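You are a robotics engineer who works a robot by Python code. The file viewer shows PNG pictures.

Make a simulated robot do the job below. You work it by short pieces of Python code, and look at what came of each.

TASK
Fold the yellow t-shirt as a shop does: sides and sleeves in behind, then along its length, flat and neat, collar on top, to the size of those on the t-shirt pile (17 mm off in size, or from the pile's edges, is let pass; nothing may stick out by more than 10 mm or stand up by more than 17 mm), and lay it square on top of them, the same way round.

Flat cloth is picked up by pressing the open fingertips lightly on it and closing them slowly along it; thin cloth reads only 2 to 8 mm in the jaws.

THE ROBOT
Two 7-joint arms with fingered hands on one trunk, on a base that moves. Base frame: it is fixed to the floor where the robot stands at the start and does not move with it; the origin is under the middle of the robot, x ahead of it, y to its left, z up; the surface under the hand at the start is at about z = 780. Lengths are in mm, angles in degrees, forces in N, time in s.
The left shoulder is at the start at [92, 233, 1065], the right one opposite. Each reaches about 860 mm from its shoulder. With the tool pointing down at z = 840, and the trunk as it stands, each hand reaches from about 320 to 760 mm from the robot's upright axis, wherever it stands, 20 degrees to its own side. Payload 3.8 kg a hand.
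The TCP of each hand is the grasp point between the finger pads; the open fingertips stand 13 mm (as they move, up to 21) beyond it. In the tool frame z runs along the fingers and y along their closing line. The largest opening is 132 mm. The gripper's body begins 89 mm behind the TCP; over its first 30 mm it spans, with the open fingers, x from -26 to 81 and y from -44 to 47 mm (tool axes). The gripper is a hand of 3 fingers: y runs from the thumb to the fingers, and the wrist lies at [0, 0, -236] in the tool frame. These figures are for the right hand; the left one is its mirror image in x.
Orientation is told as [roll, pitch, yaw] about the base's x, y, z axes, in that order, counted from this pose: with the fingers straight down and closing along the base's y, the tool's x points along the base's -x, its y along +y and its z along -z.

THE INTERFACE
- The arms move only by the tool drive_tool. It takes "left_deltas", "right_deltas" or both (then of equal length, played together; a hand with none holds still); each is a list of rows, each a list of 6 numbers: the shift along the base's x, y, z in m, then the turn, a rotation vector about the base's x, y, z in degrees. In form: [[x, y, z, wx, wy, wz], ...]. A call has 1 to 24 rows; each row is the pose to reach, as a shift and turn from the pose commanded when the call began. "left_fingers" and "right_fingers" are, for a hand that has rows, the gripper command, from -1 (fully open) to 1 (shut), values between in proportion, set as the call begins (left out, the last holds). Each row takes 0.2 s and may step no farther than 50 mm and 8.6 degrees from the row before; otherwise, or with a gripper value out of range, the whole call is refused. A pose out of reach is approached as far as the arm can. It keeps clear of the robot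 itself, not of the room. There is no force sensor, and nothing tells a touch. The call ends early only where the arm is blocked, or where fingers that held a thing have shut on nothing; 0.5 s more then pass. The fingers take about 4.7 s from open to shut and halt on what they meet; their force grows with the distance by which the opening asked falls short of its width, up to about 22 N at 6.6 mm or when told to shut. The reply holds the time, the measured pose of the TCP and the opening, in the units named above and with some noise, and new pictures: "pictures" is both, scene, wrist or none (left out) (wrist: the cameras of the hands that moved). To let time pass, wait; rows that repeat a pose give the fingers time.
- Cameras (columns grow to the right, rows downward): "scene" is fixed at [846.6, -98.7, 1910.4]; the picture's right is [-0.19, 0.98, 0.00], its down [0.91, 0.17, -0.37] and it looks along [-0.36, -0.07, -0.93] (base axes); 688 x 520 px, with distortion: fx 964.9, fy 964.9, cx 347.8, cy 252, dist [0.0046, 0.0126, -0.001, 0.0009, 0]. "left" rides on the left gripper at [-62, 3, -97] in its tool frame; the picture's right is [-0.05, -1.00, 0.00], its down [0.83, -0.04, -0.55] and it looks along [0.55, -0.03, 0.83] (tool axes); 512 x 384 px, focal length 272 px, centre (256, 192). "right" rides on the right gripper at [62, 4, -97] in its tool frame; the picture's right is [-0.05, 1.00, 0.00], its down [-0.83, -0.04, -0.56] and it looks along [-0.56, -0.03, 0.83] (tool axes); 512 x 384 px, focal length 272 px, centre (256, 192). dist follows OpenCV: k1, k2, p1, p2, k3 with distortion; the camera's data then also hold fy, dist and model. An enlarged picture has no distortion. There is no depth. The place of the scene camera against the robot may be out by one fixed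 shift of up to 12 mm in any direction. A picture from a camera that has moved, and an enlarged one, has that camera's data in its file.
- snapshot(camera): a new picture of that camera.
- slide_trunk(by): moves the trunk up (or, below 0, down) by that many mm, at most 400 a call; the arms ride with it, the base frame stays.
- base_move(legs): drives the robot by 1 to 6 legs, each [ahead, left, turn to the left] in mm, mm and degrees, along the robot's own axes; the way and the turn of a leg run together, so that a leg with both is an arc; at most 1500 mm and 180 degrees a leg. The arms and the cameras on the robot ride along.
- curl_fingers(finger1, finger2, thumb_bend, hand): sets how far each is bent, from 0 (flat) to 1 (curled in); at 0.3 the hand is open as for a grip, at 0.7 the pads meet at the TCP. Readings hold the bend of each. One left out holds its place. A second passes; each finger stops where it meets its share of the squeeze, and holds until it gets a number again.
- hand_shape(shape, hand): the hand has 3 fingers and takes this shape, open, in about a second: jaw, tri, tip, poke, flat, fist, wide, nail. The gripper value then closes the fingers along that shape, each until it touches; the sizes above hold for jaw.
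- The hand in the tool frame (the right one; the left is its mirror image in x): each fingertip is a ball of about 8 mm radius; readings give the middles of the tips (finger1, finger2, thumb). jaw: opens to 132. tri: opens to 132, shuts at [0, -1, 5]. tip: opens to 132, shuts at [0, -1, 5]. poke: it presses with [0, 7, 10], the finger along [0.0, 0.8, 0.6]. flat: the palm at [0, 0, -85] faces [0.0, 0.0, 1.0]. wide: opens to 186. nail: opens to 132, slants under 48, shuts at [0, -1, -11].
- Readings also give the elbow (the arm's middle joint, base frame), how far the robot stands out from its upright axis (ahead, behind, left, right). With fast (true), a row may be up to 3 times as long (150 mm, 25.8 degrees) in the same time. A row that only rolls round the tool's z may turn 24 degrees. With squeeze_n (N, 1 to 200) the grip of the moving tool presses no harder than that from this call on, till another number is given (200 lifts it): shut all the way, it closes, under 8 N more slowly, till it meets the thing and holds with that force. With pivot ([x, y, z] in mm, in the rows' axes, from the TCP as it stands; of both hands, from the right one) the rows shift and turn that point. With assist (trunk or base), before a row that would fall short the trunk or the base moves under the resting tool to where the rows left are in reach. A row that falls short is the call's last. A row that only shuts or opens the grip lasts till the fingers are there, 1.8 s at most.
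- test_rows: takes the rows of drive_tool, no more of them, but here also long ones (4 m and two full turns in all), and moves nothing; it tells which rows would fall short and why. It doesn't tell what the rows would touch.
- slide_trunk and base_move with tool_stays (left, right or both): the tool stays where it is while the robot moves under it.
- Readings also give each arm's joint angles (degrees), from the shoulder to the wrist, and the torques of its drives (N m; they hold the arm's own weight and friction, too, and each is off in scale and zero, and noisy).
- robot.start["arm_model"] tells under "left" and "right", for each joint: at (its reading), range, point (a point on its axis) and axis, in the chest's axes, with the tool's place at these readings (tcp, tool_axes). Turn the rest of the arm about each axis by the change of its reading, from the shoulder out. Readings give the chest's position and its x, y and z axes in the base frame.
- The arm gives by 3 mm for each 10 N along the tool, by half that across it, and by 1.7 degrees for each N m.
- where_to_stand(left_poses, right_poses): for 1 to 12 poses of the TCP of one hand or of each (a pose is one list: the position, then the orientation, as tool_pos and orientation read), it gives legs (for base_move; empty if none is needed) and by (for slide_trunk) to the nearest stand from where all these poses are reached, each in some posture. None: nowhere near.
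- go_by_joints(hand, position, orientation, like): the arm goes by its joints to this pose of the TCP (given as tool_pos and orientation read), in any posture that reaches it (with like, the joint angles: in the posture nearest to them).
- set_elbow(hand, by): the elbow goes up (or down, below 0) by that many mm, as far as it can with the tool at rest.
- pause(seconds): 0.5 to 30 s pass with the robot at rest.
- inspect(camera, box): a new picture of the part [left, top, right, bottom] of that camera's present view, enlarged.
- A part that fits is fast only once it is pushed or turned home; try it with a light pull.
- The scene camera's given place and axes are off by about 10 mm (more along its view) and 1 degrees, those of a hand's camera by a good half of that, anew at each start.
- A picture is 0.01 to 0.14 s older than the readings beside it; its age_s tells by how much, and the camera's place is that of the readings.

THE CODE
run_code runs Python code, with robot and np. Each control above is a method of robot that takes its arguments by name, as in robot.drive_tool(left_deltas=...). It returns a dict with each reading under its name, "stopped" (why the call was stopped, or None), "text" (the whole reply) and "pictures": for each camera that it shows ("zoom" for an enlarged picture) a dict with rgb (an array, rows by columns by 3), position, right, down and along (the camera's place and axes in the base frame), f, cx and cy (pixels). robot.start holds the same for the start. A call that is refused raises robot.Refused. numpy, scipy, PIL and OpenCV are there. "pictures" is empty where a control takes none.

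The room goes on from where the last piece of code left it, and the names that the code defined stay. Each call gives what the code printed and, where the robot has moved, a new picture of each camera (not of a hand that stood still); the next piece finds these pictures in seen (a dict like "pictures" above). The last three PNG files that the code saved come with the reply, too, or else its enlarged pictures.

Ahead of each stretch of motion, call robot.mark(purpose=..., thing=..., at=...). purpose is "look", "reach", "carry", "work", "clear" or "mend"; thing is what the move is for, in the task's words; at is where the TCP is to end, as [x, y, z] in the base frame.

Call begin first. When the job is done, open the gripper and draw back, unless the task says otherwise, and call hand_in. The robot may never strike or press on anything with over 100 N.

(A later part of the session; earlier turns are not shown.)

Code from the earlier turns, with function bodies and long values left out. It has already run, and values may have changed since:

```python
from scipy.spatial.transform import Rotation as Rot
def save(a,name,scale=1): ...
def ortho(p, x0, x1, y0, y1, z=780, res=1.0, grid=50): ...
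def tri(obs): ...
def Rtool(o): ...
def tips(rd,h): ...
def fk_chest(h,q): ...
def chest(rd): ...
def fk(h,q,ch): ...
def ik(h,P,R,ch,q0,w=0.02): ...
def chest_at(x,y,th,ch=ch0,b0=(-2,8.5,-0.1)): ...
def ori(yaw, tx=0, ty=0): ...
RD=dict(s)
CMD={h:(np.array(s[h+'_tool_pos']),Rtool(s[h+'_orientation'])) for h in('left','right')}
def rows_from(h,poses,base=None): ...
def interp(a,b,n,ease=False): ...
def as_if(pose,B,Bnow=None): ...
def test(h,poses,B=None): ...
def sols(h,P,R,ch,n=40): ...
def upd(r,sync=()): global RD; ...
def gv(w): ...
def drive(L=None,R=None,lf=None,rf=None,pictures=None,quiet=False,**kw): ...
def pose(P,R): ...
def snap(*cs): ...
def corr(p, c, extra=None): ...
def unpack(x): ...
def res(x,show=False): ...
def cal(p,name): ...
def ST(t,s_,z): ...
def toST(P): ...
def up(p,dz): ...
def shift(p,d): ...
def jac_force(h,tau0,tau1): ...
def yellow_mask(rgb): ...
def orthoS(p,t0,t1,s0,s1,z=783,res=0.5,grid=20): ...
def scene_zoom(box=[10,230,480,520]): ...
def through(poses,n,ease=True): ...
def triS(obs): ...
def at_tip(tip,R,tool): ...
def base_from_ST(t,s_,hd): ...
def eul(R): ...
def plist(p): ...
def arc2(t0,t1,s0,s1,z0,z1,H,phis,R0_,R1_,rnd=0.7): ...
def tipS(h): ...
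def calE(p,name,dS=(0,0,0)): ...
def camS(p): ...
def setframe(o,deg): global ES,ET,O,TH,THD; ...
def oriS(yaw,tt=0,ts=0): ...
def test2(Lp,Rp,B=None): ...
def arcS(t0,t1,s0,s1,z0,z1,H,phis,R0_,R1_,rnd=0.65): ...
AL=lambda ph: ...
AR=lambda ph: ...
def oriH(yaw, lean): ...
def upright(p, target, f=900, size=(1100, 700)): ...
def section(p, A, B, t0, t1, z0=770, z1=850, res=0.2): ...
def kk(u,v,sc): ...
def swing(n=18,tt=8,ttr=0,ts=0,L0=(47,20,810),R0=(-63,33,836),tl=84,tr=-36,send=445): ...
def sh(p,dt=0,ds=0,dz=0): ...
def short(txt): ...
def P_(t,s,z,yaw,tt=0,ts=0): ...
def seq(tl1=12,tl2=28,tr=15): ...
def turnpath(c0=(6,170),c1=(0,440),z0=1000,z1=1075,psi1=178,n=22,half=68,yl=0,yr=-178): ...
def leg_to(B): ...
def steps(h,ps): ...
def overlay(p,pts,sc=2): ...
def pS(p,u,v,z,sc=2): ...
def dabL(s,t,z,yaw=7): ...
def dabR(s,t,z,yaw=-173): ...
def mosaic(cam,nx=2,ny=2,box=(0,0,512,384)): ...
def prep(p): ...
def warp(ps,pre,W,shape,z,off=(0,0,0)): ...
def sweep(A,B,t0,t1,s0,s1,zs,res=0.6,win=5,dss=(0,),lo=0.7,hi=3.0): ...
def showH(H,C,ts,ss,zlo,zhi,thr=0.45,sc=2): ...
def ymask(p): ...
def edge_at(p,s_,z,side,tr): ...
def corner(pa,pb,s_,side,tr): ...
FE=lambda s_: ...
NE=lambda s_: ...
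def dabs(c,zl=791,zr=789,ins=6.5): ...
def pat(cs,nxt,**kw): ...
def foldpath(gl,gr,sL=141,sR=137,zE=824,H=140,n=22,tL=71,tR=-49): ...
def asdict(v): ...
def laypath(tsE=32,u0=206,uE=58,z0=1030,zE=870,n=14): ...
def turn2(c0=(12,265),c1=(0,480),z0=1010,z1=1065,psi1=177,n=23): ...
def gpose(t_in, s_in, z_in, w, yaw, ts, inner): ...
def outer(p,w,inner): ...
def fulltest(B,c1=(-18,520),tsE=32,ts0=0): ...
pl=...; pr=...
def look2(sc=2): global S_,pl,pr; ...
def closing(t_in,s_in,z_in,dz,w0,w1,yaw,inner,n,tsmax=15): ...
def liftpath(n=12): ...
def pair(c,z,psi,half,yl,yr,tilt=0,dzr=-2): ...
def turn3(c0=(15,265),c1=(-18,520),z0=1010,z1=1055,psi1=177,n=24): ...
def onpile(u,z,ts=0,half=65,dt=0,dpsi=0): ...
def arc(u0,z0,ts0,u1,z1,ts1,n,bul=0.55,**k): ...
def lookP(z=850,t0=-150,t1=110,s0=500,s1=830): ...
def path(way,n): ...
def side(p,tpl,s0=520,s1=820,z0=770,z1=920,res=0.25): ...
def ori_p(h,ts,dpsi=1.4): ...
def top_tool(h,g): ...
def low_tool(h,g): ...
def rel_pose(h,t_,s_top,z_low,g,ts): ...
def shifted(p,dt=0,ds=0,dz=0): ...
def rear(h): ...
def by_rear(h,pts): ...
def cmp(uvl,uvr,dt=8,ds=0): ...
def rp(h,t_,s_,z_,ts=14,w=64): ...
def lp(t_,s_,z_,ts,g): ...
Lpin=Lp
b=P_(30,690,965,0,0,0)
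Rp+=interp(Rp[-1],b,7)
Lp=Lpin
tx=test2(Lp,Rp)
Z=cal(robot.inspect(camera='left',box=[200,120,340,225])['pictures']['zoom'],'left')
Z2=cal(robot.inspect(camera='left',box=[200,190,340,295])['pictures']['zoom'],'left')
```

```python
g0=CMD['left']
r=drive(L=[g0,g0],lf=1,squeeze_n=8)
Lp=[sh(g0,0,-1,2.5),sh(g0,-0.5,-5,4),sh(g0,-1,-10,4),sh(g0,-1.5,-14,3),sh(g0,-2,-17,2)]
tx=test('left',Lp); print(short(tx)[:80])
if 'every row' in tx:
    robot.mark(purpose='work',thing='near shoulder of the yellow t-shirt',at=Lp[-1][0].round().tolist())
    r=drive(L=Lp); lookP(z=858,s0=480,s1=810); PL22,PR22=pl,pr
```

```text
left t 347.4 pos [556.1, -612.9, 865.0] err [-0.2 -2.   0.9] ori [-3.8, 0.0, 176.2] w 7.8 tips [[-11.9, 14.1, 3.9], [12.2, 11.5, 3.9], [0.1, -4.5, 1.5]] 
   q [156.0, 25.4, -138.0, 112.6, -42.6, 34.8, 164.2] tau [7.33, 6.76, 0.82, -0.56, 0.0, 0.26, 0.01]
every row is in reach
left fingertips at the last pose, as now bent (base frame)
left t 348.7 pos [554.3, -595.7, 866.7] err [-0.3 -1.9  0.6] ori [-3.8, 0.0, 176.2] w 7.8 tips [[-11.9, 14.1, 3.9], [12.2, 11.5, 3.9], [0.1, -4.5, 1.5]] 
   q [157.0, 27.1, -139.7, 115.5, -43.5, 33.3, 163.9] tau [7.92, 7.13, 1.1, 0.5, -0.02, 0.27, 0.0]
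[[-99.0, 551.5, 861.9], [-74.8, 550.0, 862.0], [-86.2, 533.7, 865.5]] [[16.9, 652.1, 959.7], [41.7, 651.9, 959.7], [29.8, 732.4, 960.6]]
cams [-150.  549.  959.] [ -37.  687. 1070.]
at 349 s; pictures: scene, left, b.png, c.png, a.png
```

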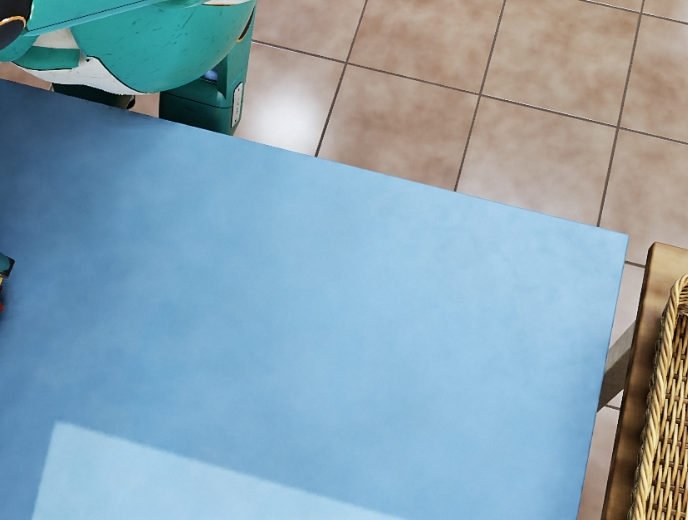

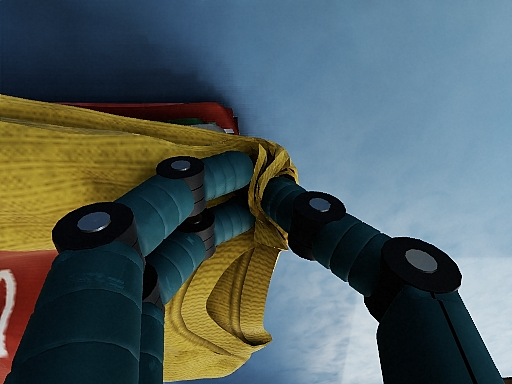

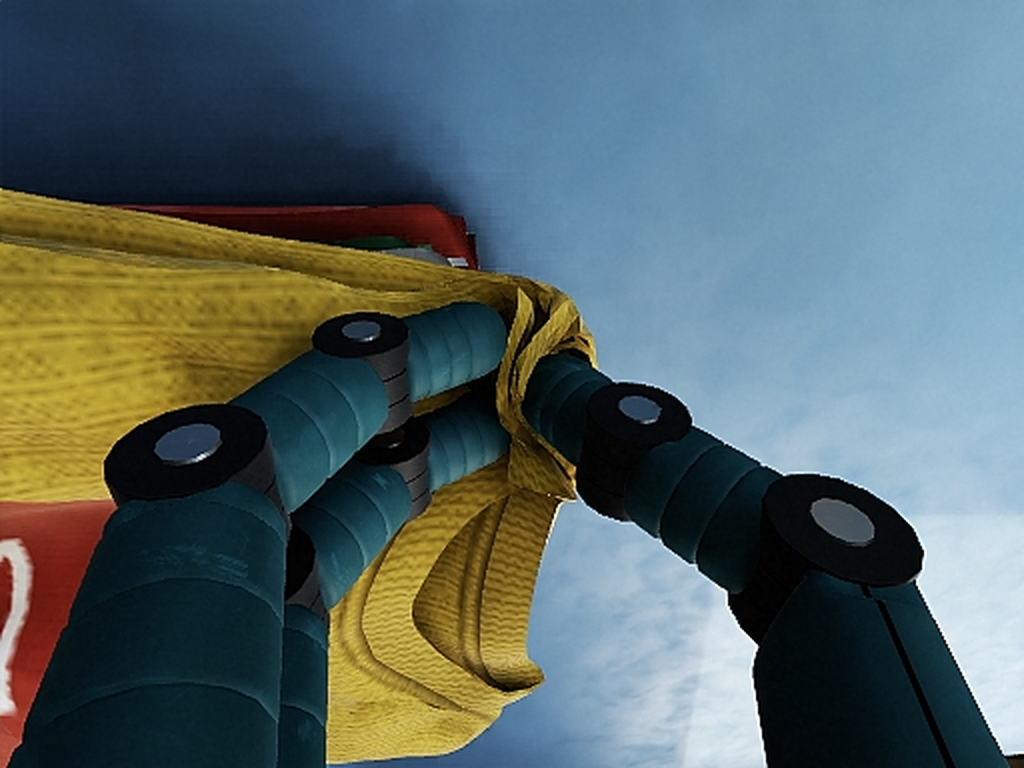

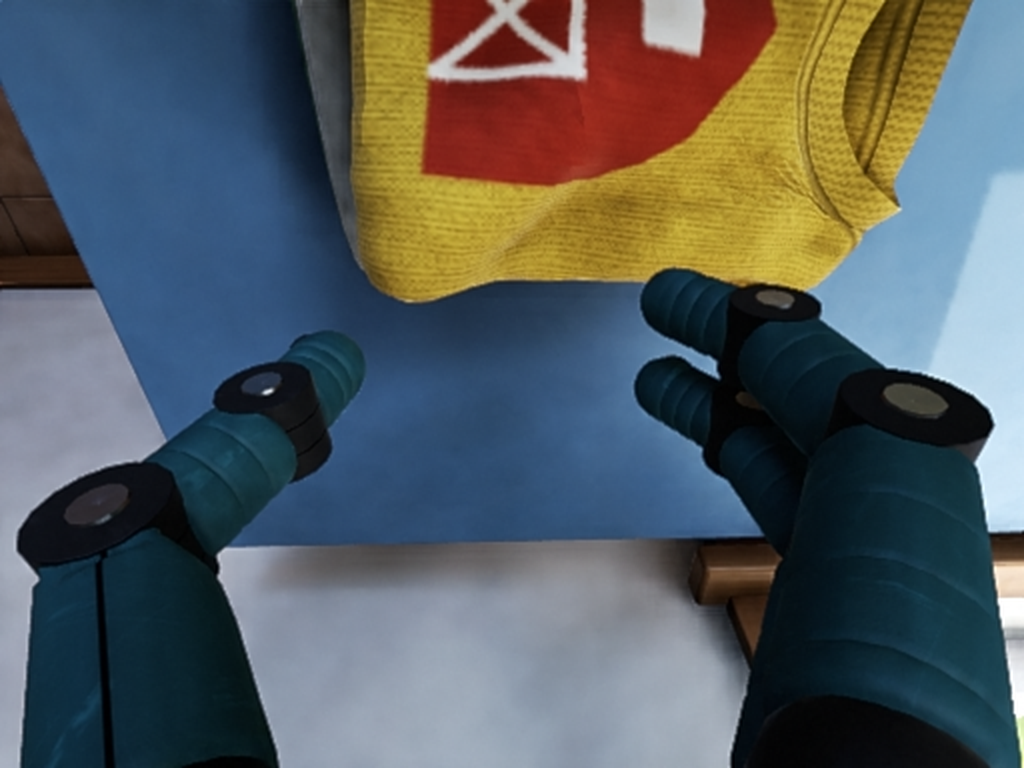

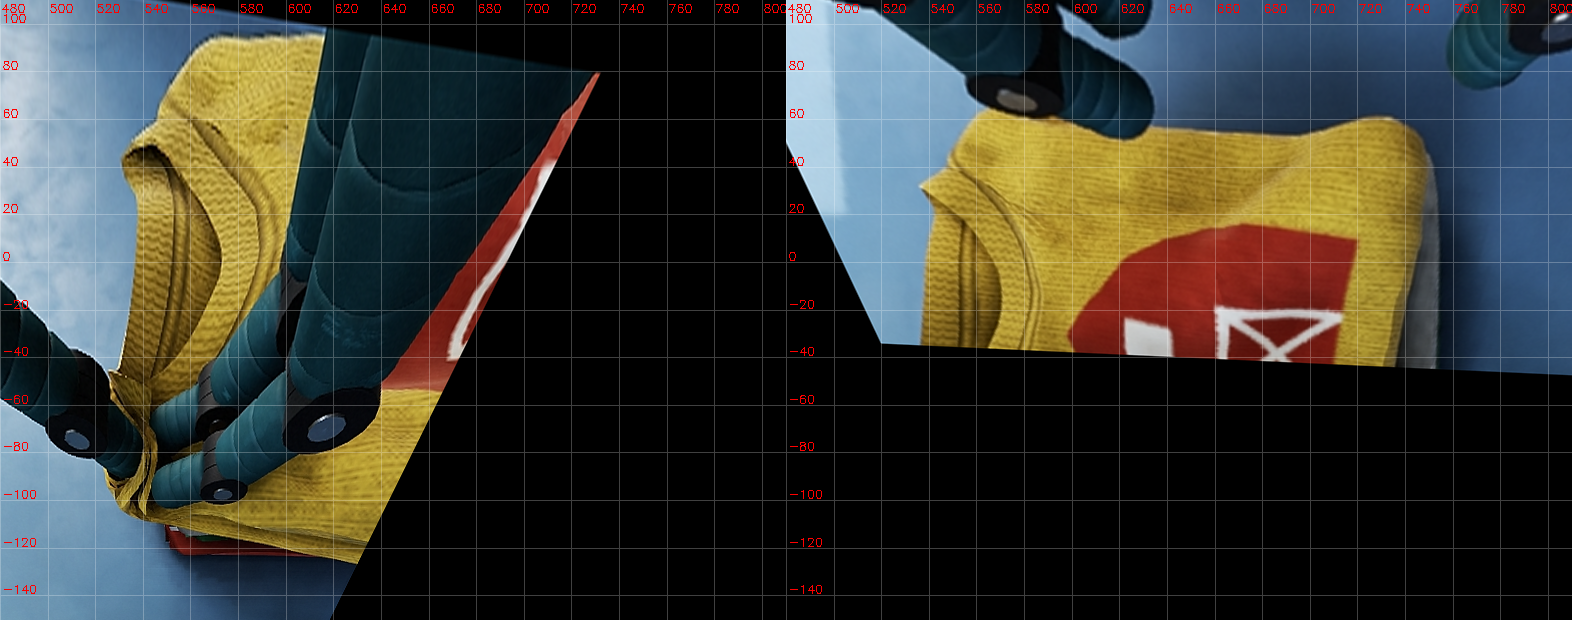

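```python
Lp=[sh(g0,-1.5,-13,2),sh(g0,-1,-8,2),sh(g0,-0.5,-3,2.5),sh(g0,0,1,3),sh(g0,0,4,3)]
tx=test('left',Lp); print(short(tx)[:80])
if 'every row' in tx:
    robot.mark(purpose='mend',thing='yellow t-shirt on the pile',at=Lp[-1][0].round().tolist())
    r=drive(L=Lp); lookP(z=858,s0=480,s1=810); PL23,PR23=pl,pr
```

```text
every row is in reach
left fingertips at the last pose, as now bent (base frame)
left t 350.1 pos [556.0, -615.7, 867.4] err [-0.2 -0.8  0.3] ori [-3.9, -0.1, 176.2] w 7.8 tips [[-11.9, 14.1, 3.9], [12.1, 10.6, 4.3], [0.1, -4.5, 1.5]] 
   q [156.2, 25.1, -137.6, 112.0, -41.9, 35.5, 163.9] tau [7.85, 7.43, 2.11, -1.58, 0.08, 0.13, -0.03]
[[-96.9, 571.4, 862.6], [-72.8, 569.1, 862.4], [-84.1, 553.6, 866.2]] [[16.8, 651.9, 959.7], [41.6, 651.7, 959.7], [29.7, 732.2, 960.6]]
cams [-148.  569.  960.] [ -37.  687. 1070.]
at 350 s; pictures: scene, left, b.png, c.png, a.png
```

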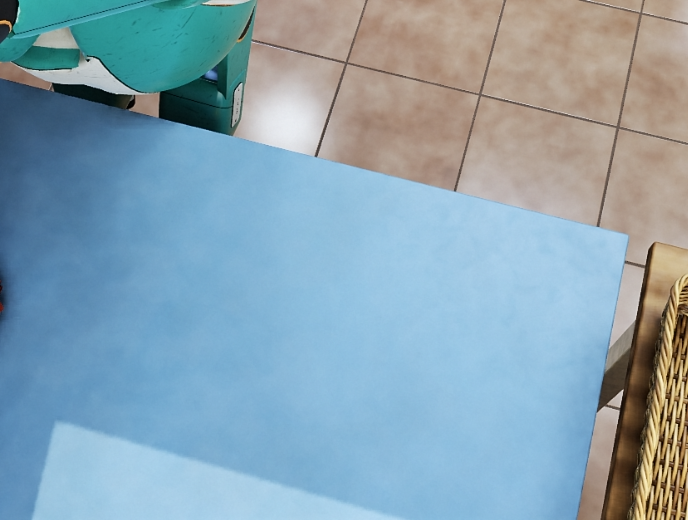

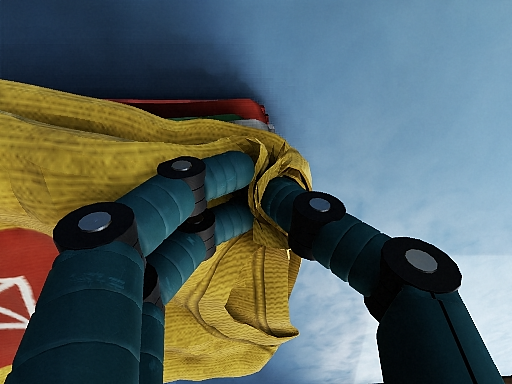

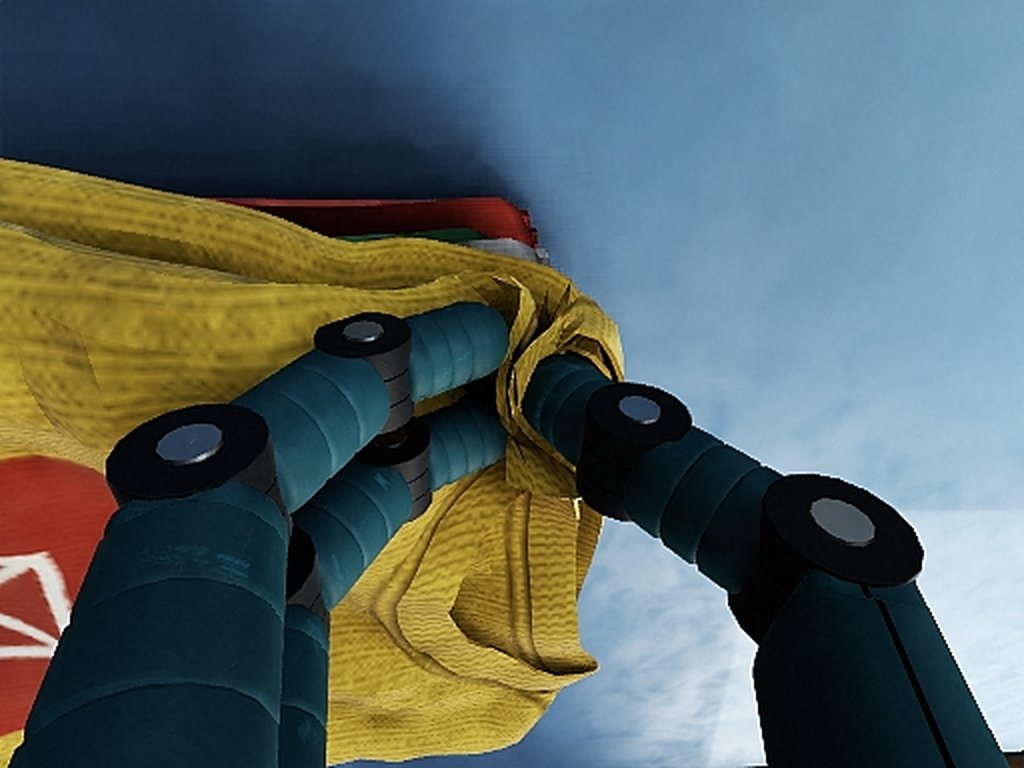

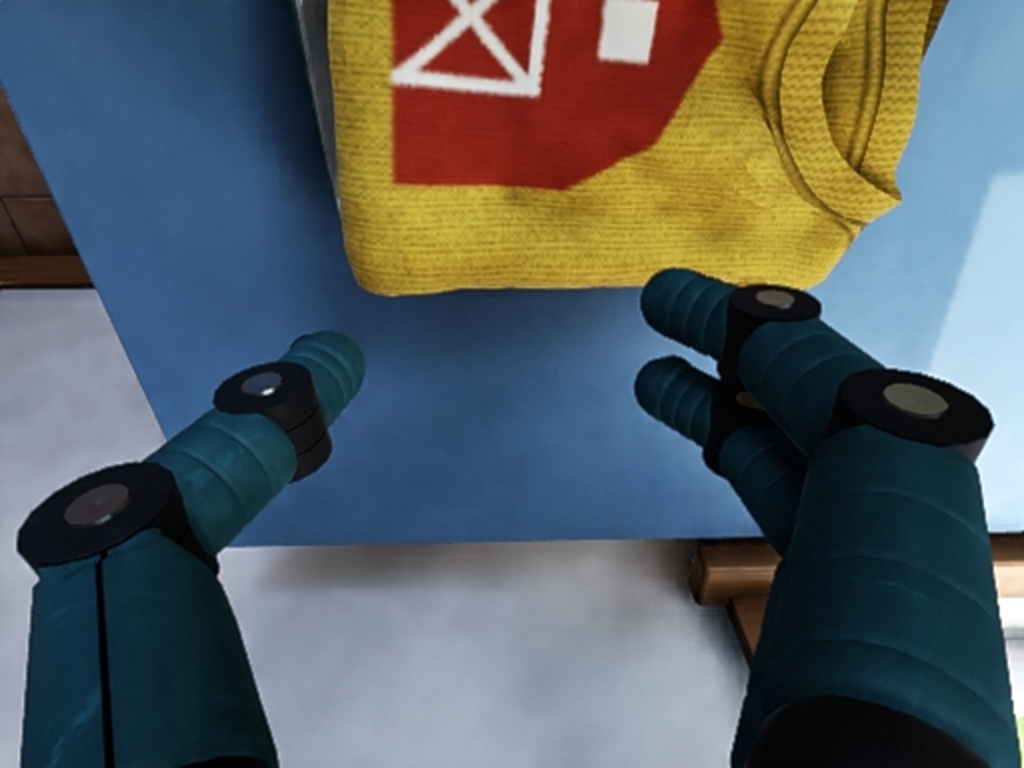

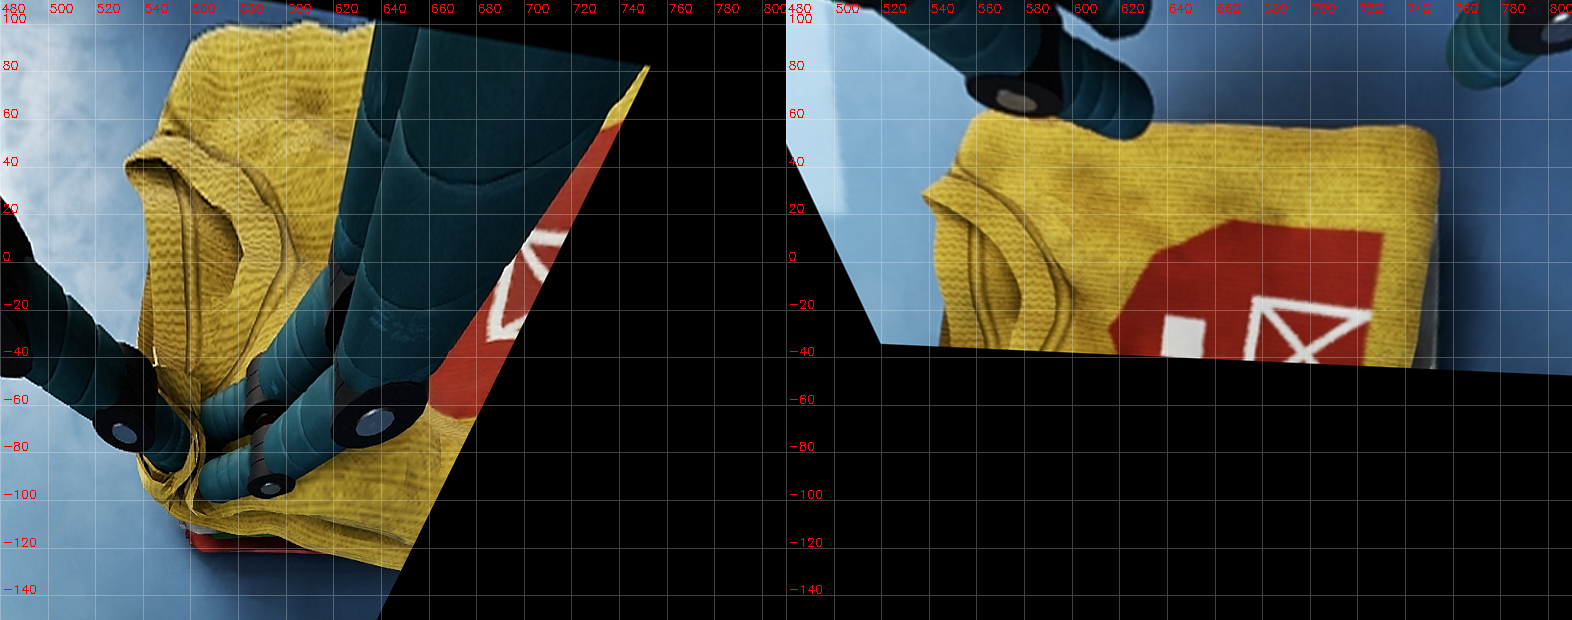

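```python
for yaw in (0,-12,168,-168):
  for z_ in (858,):
    h1=P_(-165,700,930,yaw,0,0); g=P_(-165,700,z_,yaw,0,0); g2=P_(-130,712,z_,yaw,0,0)
    m=P_(-60,700,960,yaw/2,0,0)
    print(yaw,short(test('right',[m,h1,g,g2]))[:300].split('\n')[0])
for tt in (-10,-20,10):
    h1=P_(-165,700,930,0,tt,0); g=P_(-165,700,858,0,tt,0); g2=P_(-130,712,858,0,tt,0)
    print('tt',tt,short(test('right',[h1,g,g2]))[:300].split('\n')[0])
print(RD['stands out'] if 'stands out' in RD else '',{k:v for k,v in RD.items() if 'chest' in k or 'trunk' in k})
```

```text
0 every row is in reach
-12 every row is in reach
168 right hand would fall short: row 4 (row 4: joint 7 at its end (1 is at the shoulder); short by 13.0 mm and 2.0 degrees; another posture of the arm reaches the last pose; )
-168 every row is in reach
tt -10 every row is in reach
tt -20 every row is in reach
tt 10 every row is in reach
[580.0, 280.0, 300.0, 400.0] {'trunk travel left (down, up)': [-414.0, 67.0], 'chest position': [186.4, -586.5, 1116.1], 'chest axes': [[0.9152, -0.1555, -0.3718], [0.1675, 0.9859, -0.0001], [0.3666, -0.0622, 0.9283]]}
at 350 s; pictures: scene
```

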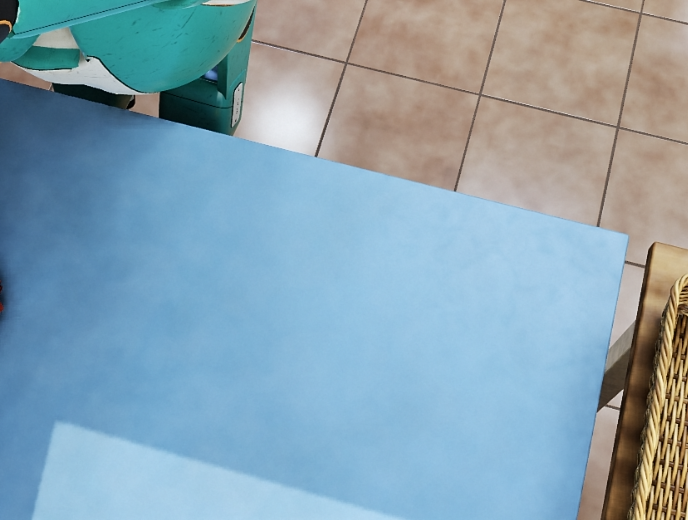

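```python
b=P_(-110,700,950,-4,0,0)
Rp=interp(CMD['right'],b,6,True); tx=test('right',Rp); print(short(tx)[:30])
if 'every row' in tx:
    robot.mark(purpose='reach',thing='near edge of the yellow t-shirt',at=ST(-160,700,858).round().tolist())
    r=drive(R=Rp); lookP(z=858,s0=500,s1=830,t0=-180,t1=80); PL24,PR24=pl,pr
    MR24=mosaic('right',3,2,(80,0,512,300))
```

```text
every row is in reach
right fi
right t 351.7 pos [526.7, -757.8, 950.4] err [-1.  -0.8  0.4] ori [-0.2, 0.1, -5.2] w 63.7 tips [[12.4, 39.5, 5.2], [-12.4, 39.6, 5.2], [-0.2, -40.9, 4.1]] 
   q [132.2, 64.0, -97.8, 123.5, 108.7, -73.0, -13.0] tau [14.76, 2.5, 5.31, -3.32, 0.12, -0.18, -0.06]
[[-96.8, 571.3, 862.5], [-72.7, 568.9, 862.3], [-84.0, 553.5, 866.1]] [[-120.5, 660.6, 945.1], [-95.8, 662.3, 945.0], [-113.7, 741.7, 946.4]]
cams [-148.  569.  960.] [-177.  691. 1055.]
at 352 s; pictures: scene, right, b.png, c.png, a.png
```

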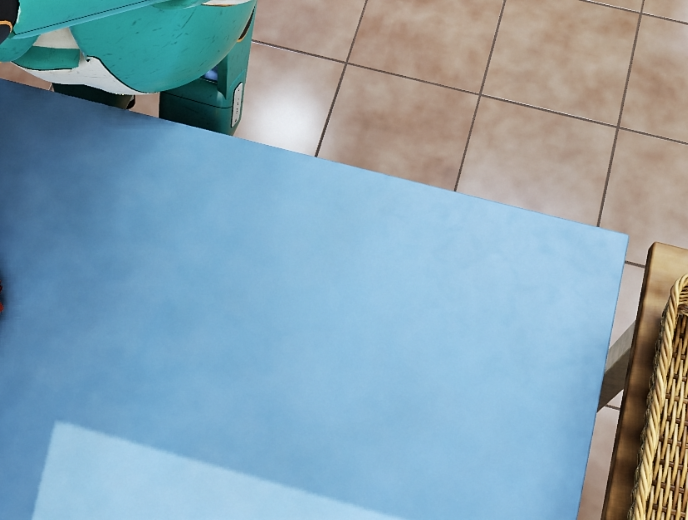

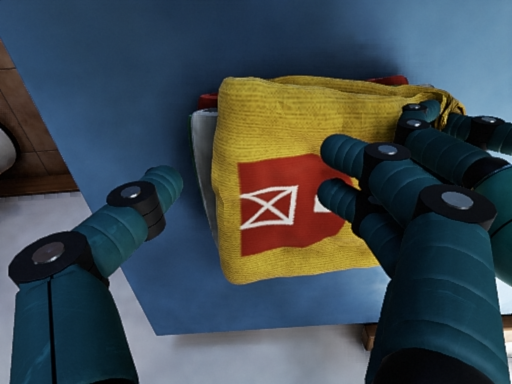

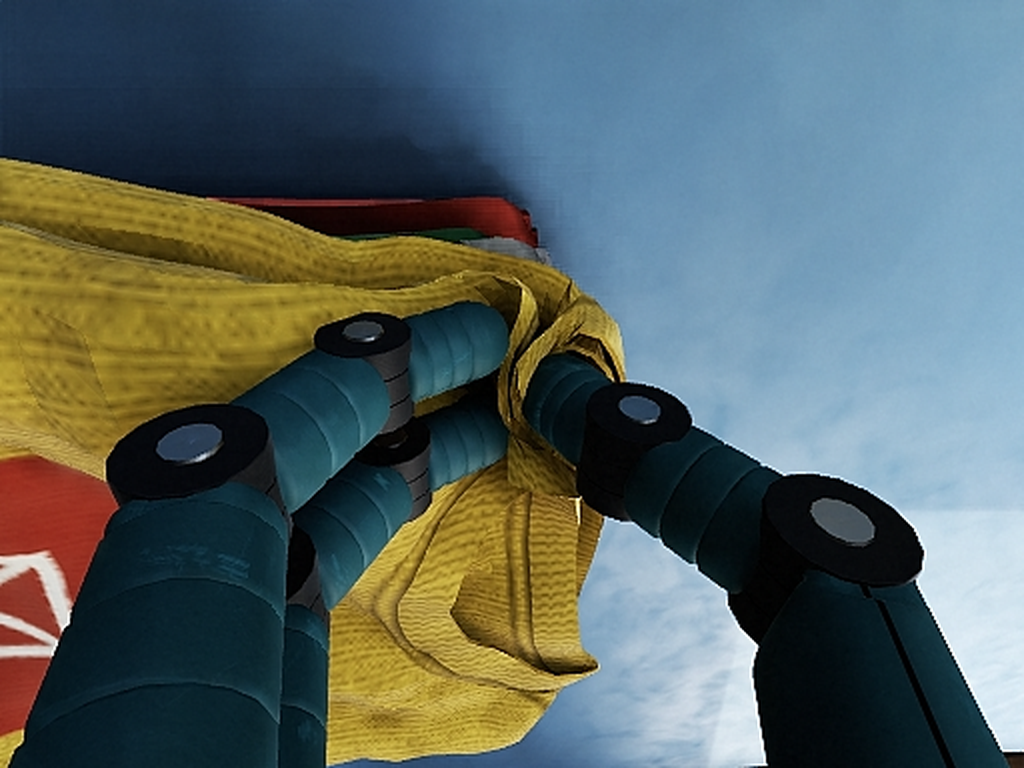

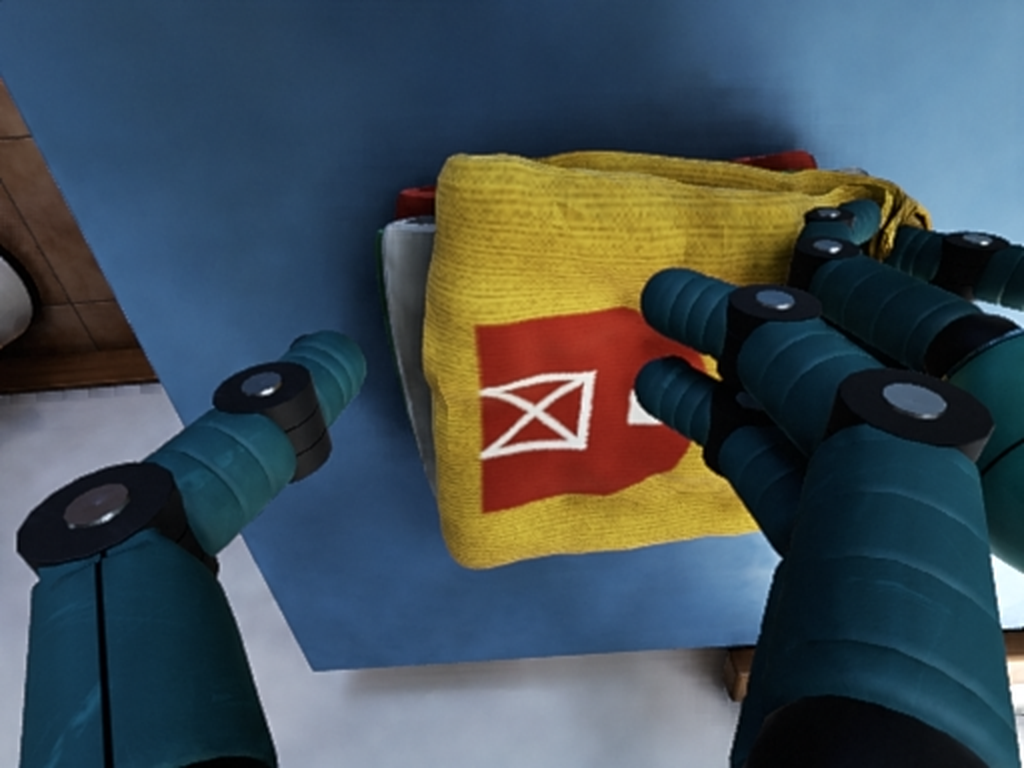

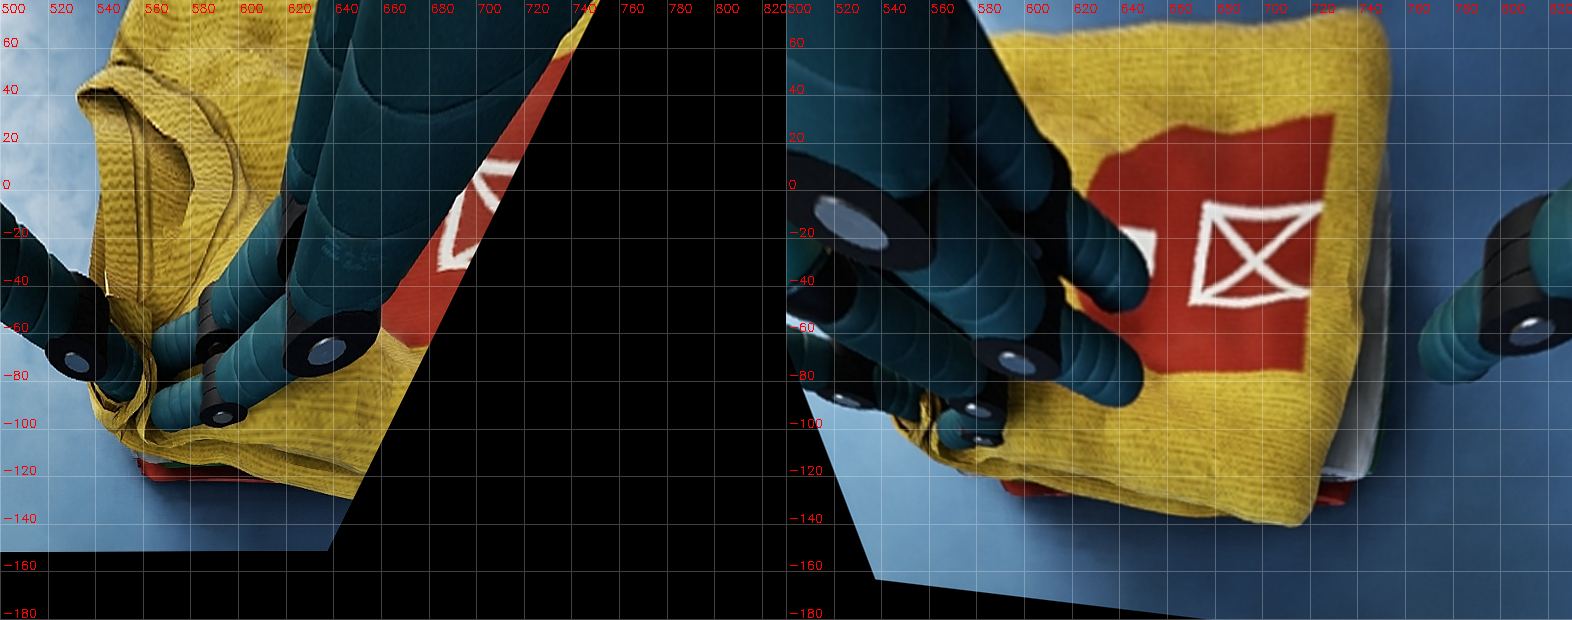

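```python
c=rear('left'); print(c)
gs=[18,18,24,30,35,41,47,52,58,58]; tss=[-4,-4,-3,-1,1,3,5,7,8,8]
Lp=[CMD['left']]*2+[lp(c[0],c[1]-1.5,c[2],ts,g) for g,ts in list(zip(gs,tss))[2:]]
tx=test('left',Lp); print(steps('left',Lp),short(tx)[:160])
if 'every row' in tx:
    robot.mark(purpose='clear',thing='near shoulder of the yellow t-shirt',at=Lp[-1][0].round().tolist())
    r=drive(L=Lp,lf=gv(44),squeeze_n=20); lookP(z=856,s0=500,s1=830,t0=-180,t1=80)
    Z=cal(robot.inspect(camera='left',box=[150,110,350,260])['pictures']['zoom'],'left'); save(Z['rgb'],'c.png',2)
```

```text
[-84.77141323 570.1416628  862.36933859]
(np.float64(3.251867590998162), np.float64(2.0000000000000004)) every row is in reach
left fingertips at the last pose, as now bent (base frame): [[544.0, -611.0, 861.0], [568.0, -610.0, 860.0], [557.0, -593.0, 860.0]]
left t 354.5 pos [557.1, -598.0, 862.9] err [-0.2 -1.2  0. ] ori [8.3, 0.2, 176.1] w 43.4 tips [[-11.6, 29.8, 5.2], [12.5, 29.7, 6.2], [-0.2, -31.4, 3.9]] 
   q [155.6, 34.6, -142.4, 121.1, -47.0, 20.7, 161.1] tau [7.39, 5.43, 1.65, -0.54, 0.02, 0.15, -0.08]
[[-96.7, 570.1, 862.0], [-72.6, 571.4, 861.1], [-82.3, 510.0, 854.5]] [[-120.2, 660.6, 945.0], [-95.4, 662.2, 944.9], [-113.2, 741.7, 946.3]]
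cams [-147.  532.  956.] [-176.  691. 1055.]
at 355 s; pictures: scene, left, b.png, a.png, c.png
```

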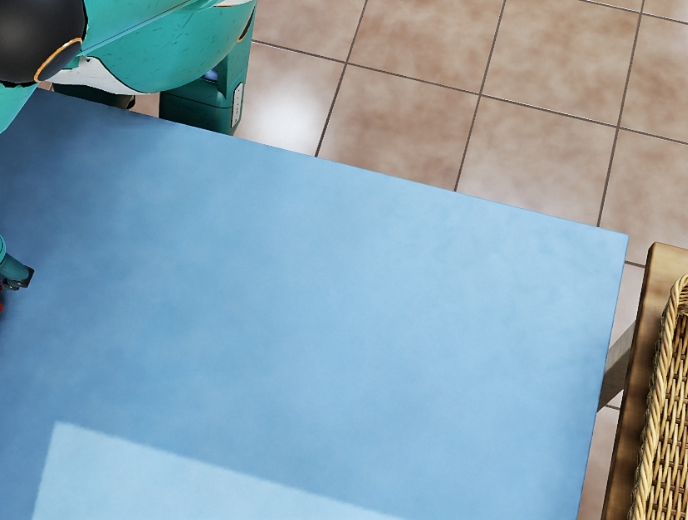

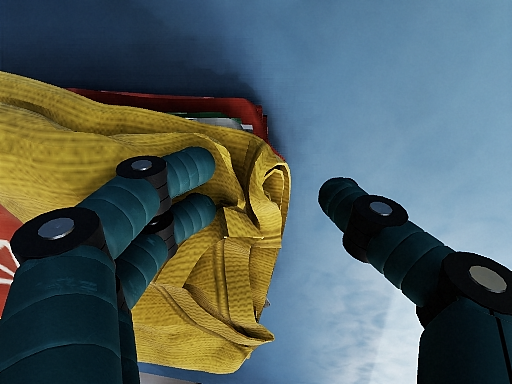

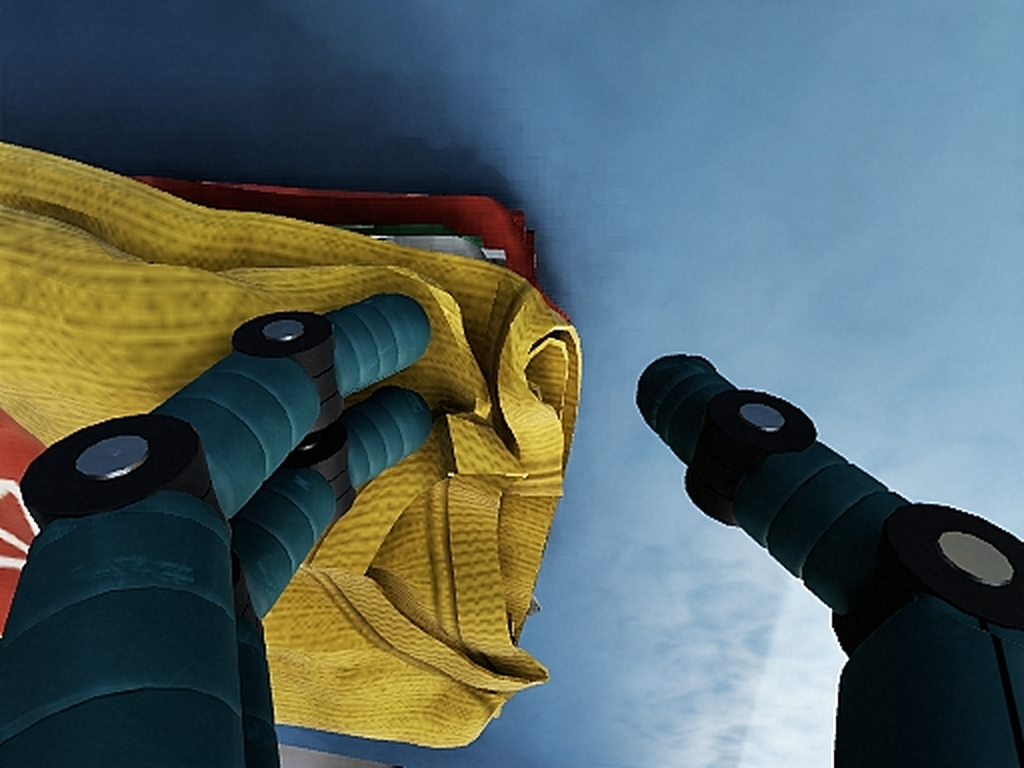

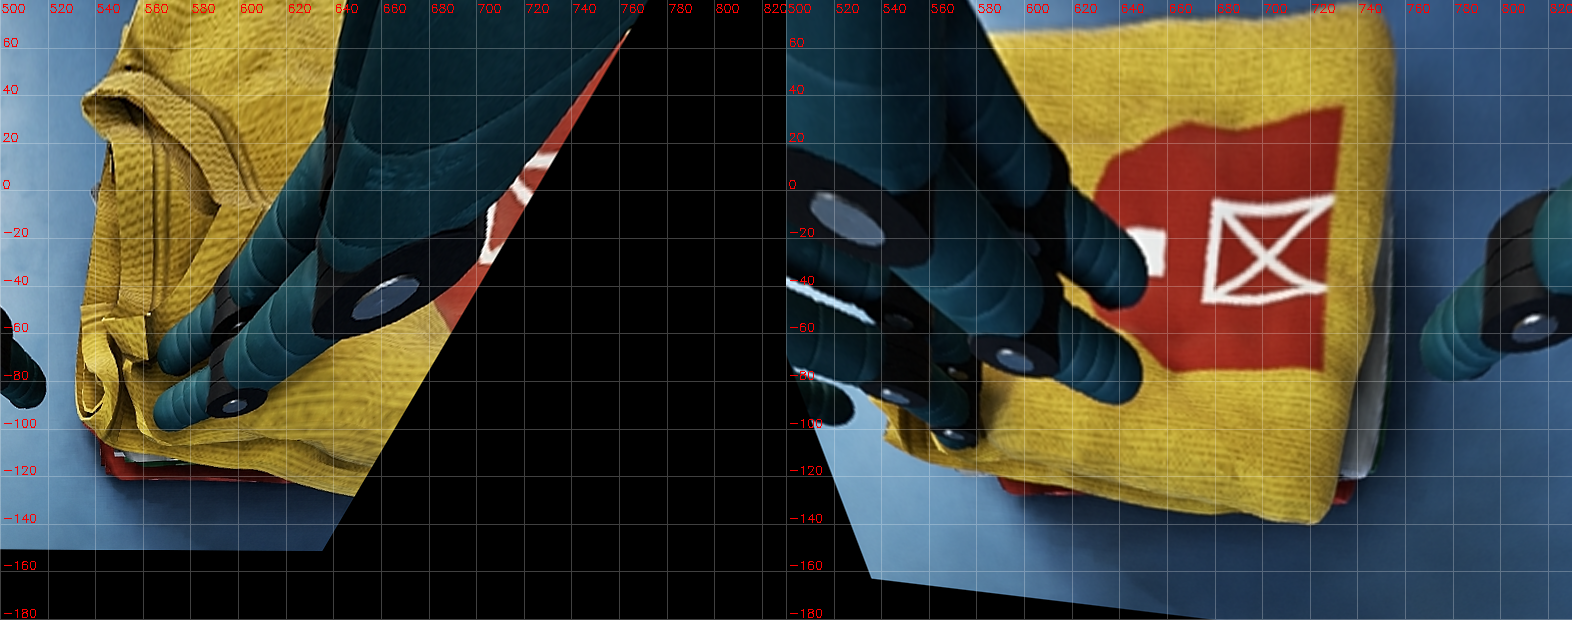

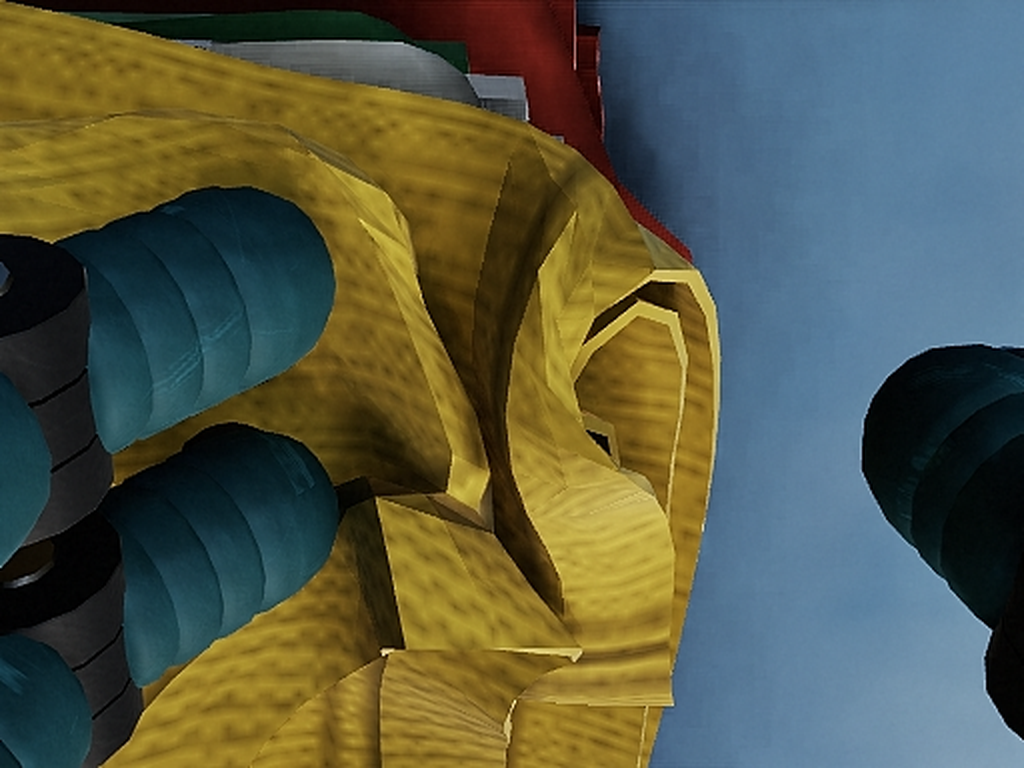

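```python
def oriE(phi,tilt): return Rot.from_euler('z',-phi,degrees=True).as_matrix()@oriS(0,0,-tilt)
PR25=pr
Lh=up(CMD['left'],30)
for phi in (0,20,35,50,65):
    for tilt in (40,50):
        R_=oriE(phi,tilt); g=pose(ST(-126,714,856),R_); pre=(g[0]-R_[:,2]*45,R_); e=sh(g,14,32,6)
        mid=interp(CMD['right'],up(pre,30),2)[0]
        print(phi,tilt,short(test2([Lh]*5,[mid,up(pre,30),pre,g,e]))[:230].split('\n')[0])
```

```text
0 40 every row is in reach
0 50 every row is in reach
20 40 every row is in reach
20 50 every row is in reach
35 40 right hand would fall short: row 2, 3 (row 2: joint 3, 4 at its end (1 is at the shoulder); short by 6.0 mm and 5.0 degrees; another posture of the arm reaches the last pose; )
35 50 every row is in reach
50 40 right hand would fall short: row 2, 3, 4 (row 2: joint 4, 6 at its end (1 is at the shoulder); short by 19.0 mm and 19.0 degrees; another posture of the arm reaches the last pose; )
50 50 right hand would fall short: row 2, 3, 4, 5 (row 2: joint 4, 6 at its end (1 is at the shoulder); short by 28.0 mm and 28.0 degrees; another posture of the arm reaches the last pose; )
65 40 right hand would fall short: row 2, 3, 4, 5 (row 2: joint 4 at its end (1 is at the shoulder); short by 28.0 mm and 35.0 degrees; another posture of the arm reaches the last pose; )
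65 50 right hand would fall short: row 1, 2, 3, 4, 5 (row 1: joint 4 at its end (1 is at the shoulder); short by 5.0 mm and 5.0 degrees; the last pose is in reach with the trunk moved by 50.0 mm; )
at 355 s; pictures: scene
```

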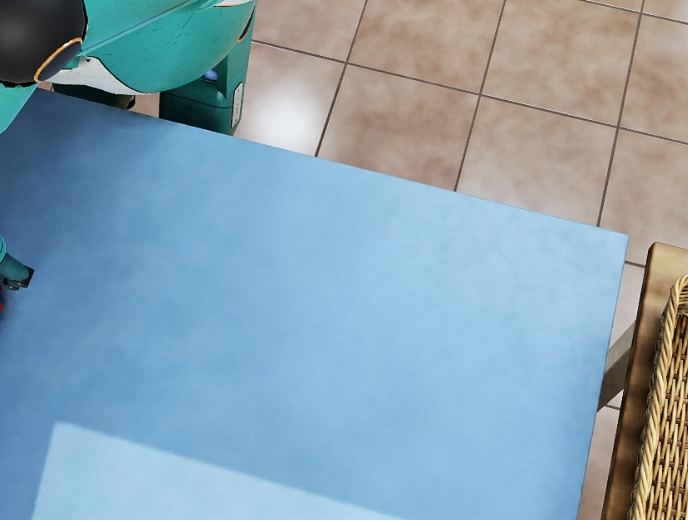

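```python
PHI,TIL=25,55
R_=oriE(PHI,TIL); hh=np.array([np.sin(np.radians(PHI)),-np.cos(np.radians(PHI))])
cE=np.array([-126,712.]); gE0=pose(ST(*(cE-14*hh),858),R_); preE=(gE0[0]-R_[:,2]*28+[0,0,8],R_)
Rp=through([CMD['right'],(0.5*(CMD['right'][0]+preE[0])+[0,0,12],interp(CMD['right'],preE,2)[0][1]),preE],11)
Lp=[up(CMD['left'],6),up(CMD['left'],16),up(CMD['left'],26),up(CMD['left'],34)]
Lp=Lp+[Lp[-1]]*(len(Rp)-4)
eE=sh(pose(ST(*cE,860),R_),14,34,2)
tx=test2(Lp+[Lp[-1]]*2,Rp+[gE0,eE]); print(short(tx),steps('right',Rp))
if 'every row' in tx and steps('right',Rp)[1]<8.5:
    robot.mark(purpose='reach',thing='near fold corner of the yellow t-shirt',at=ST(*cE,858).round().tolist())
    r=drive(L=Lp,R=Rp,rf=gv(52)); lookP(z=856,s0=500,s1=830,t0=-180,t1=80); PL26,PR26=pl,pr
```

```text
every row is in reach (np.float64(10.340181720803093), np.float64(6.870208640554693))
left t 357.3 pos [556.4, -597.6, 897.1] err [-0.9 -0.8  0.2] ori [8.2, 0.2, 176.1] w 43.9 tips [[-11.6, 29.8, 5.2], [12.5, 29.7, 6.2], [-0.2, -31.4, 3.9]] 
   q [158.6, 38.7, -140.2, 121.4, -44.4, 26.4, 159.0] tau [7.35, 4.06, 2.34, -0.92, 0.03, -0.01, -0.06]
right t 357.3 pos [495.6, -803.4, 882.3] err [ 0.4 -1.6  0.2] ori [54.9, -0.1, -26.0] w 51.7 tips [[11.5, 34.0, 4.9], [-12.1, 34.5, 4.3], [0.1, -35.4, 3.7]] 
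   q [86.2, 102.4, -94.1, 136.7, 146.3, -13.7, -79.4] tau [8.61, 7.44, 4.65, 1.15, 0.1, 0.0, 0.03]
[[-97.4, 569.7, 896.2], [-73.3, 571.0, 895.2], [-83.0, 509.6, 888.8]] [[-141.7, 720.8, 907.3], [-120.4, 730.9, 908.1], [-148.5, 762.7, 851.2]]
cams [-148.  531.  990.] [-237.  794.  946.]
at 357 s; pictures: scene, right, left, b.png, c.png, a.png
```

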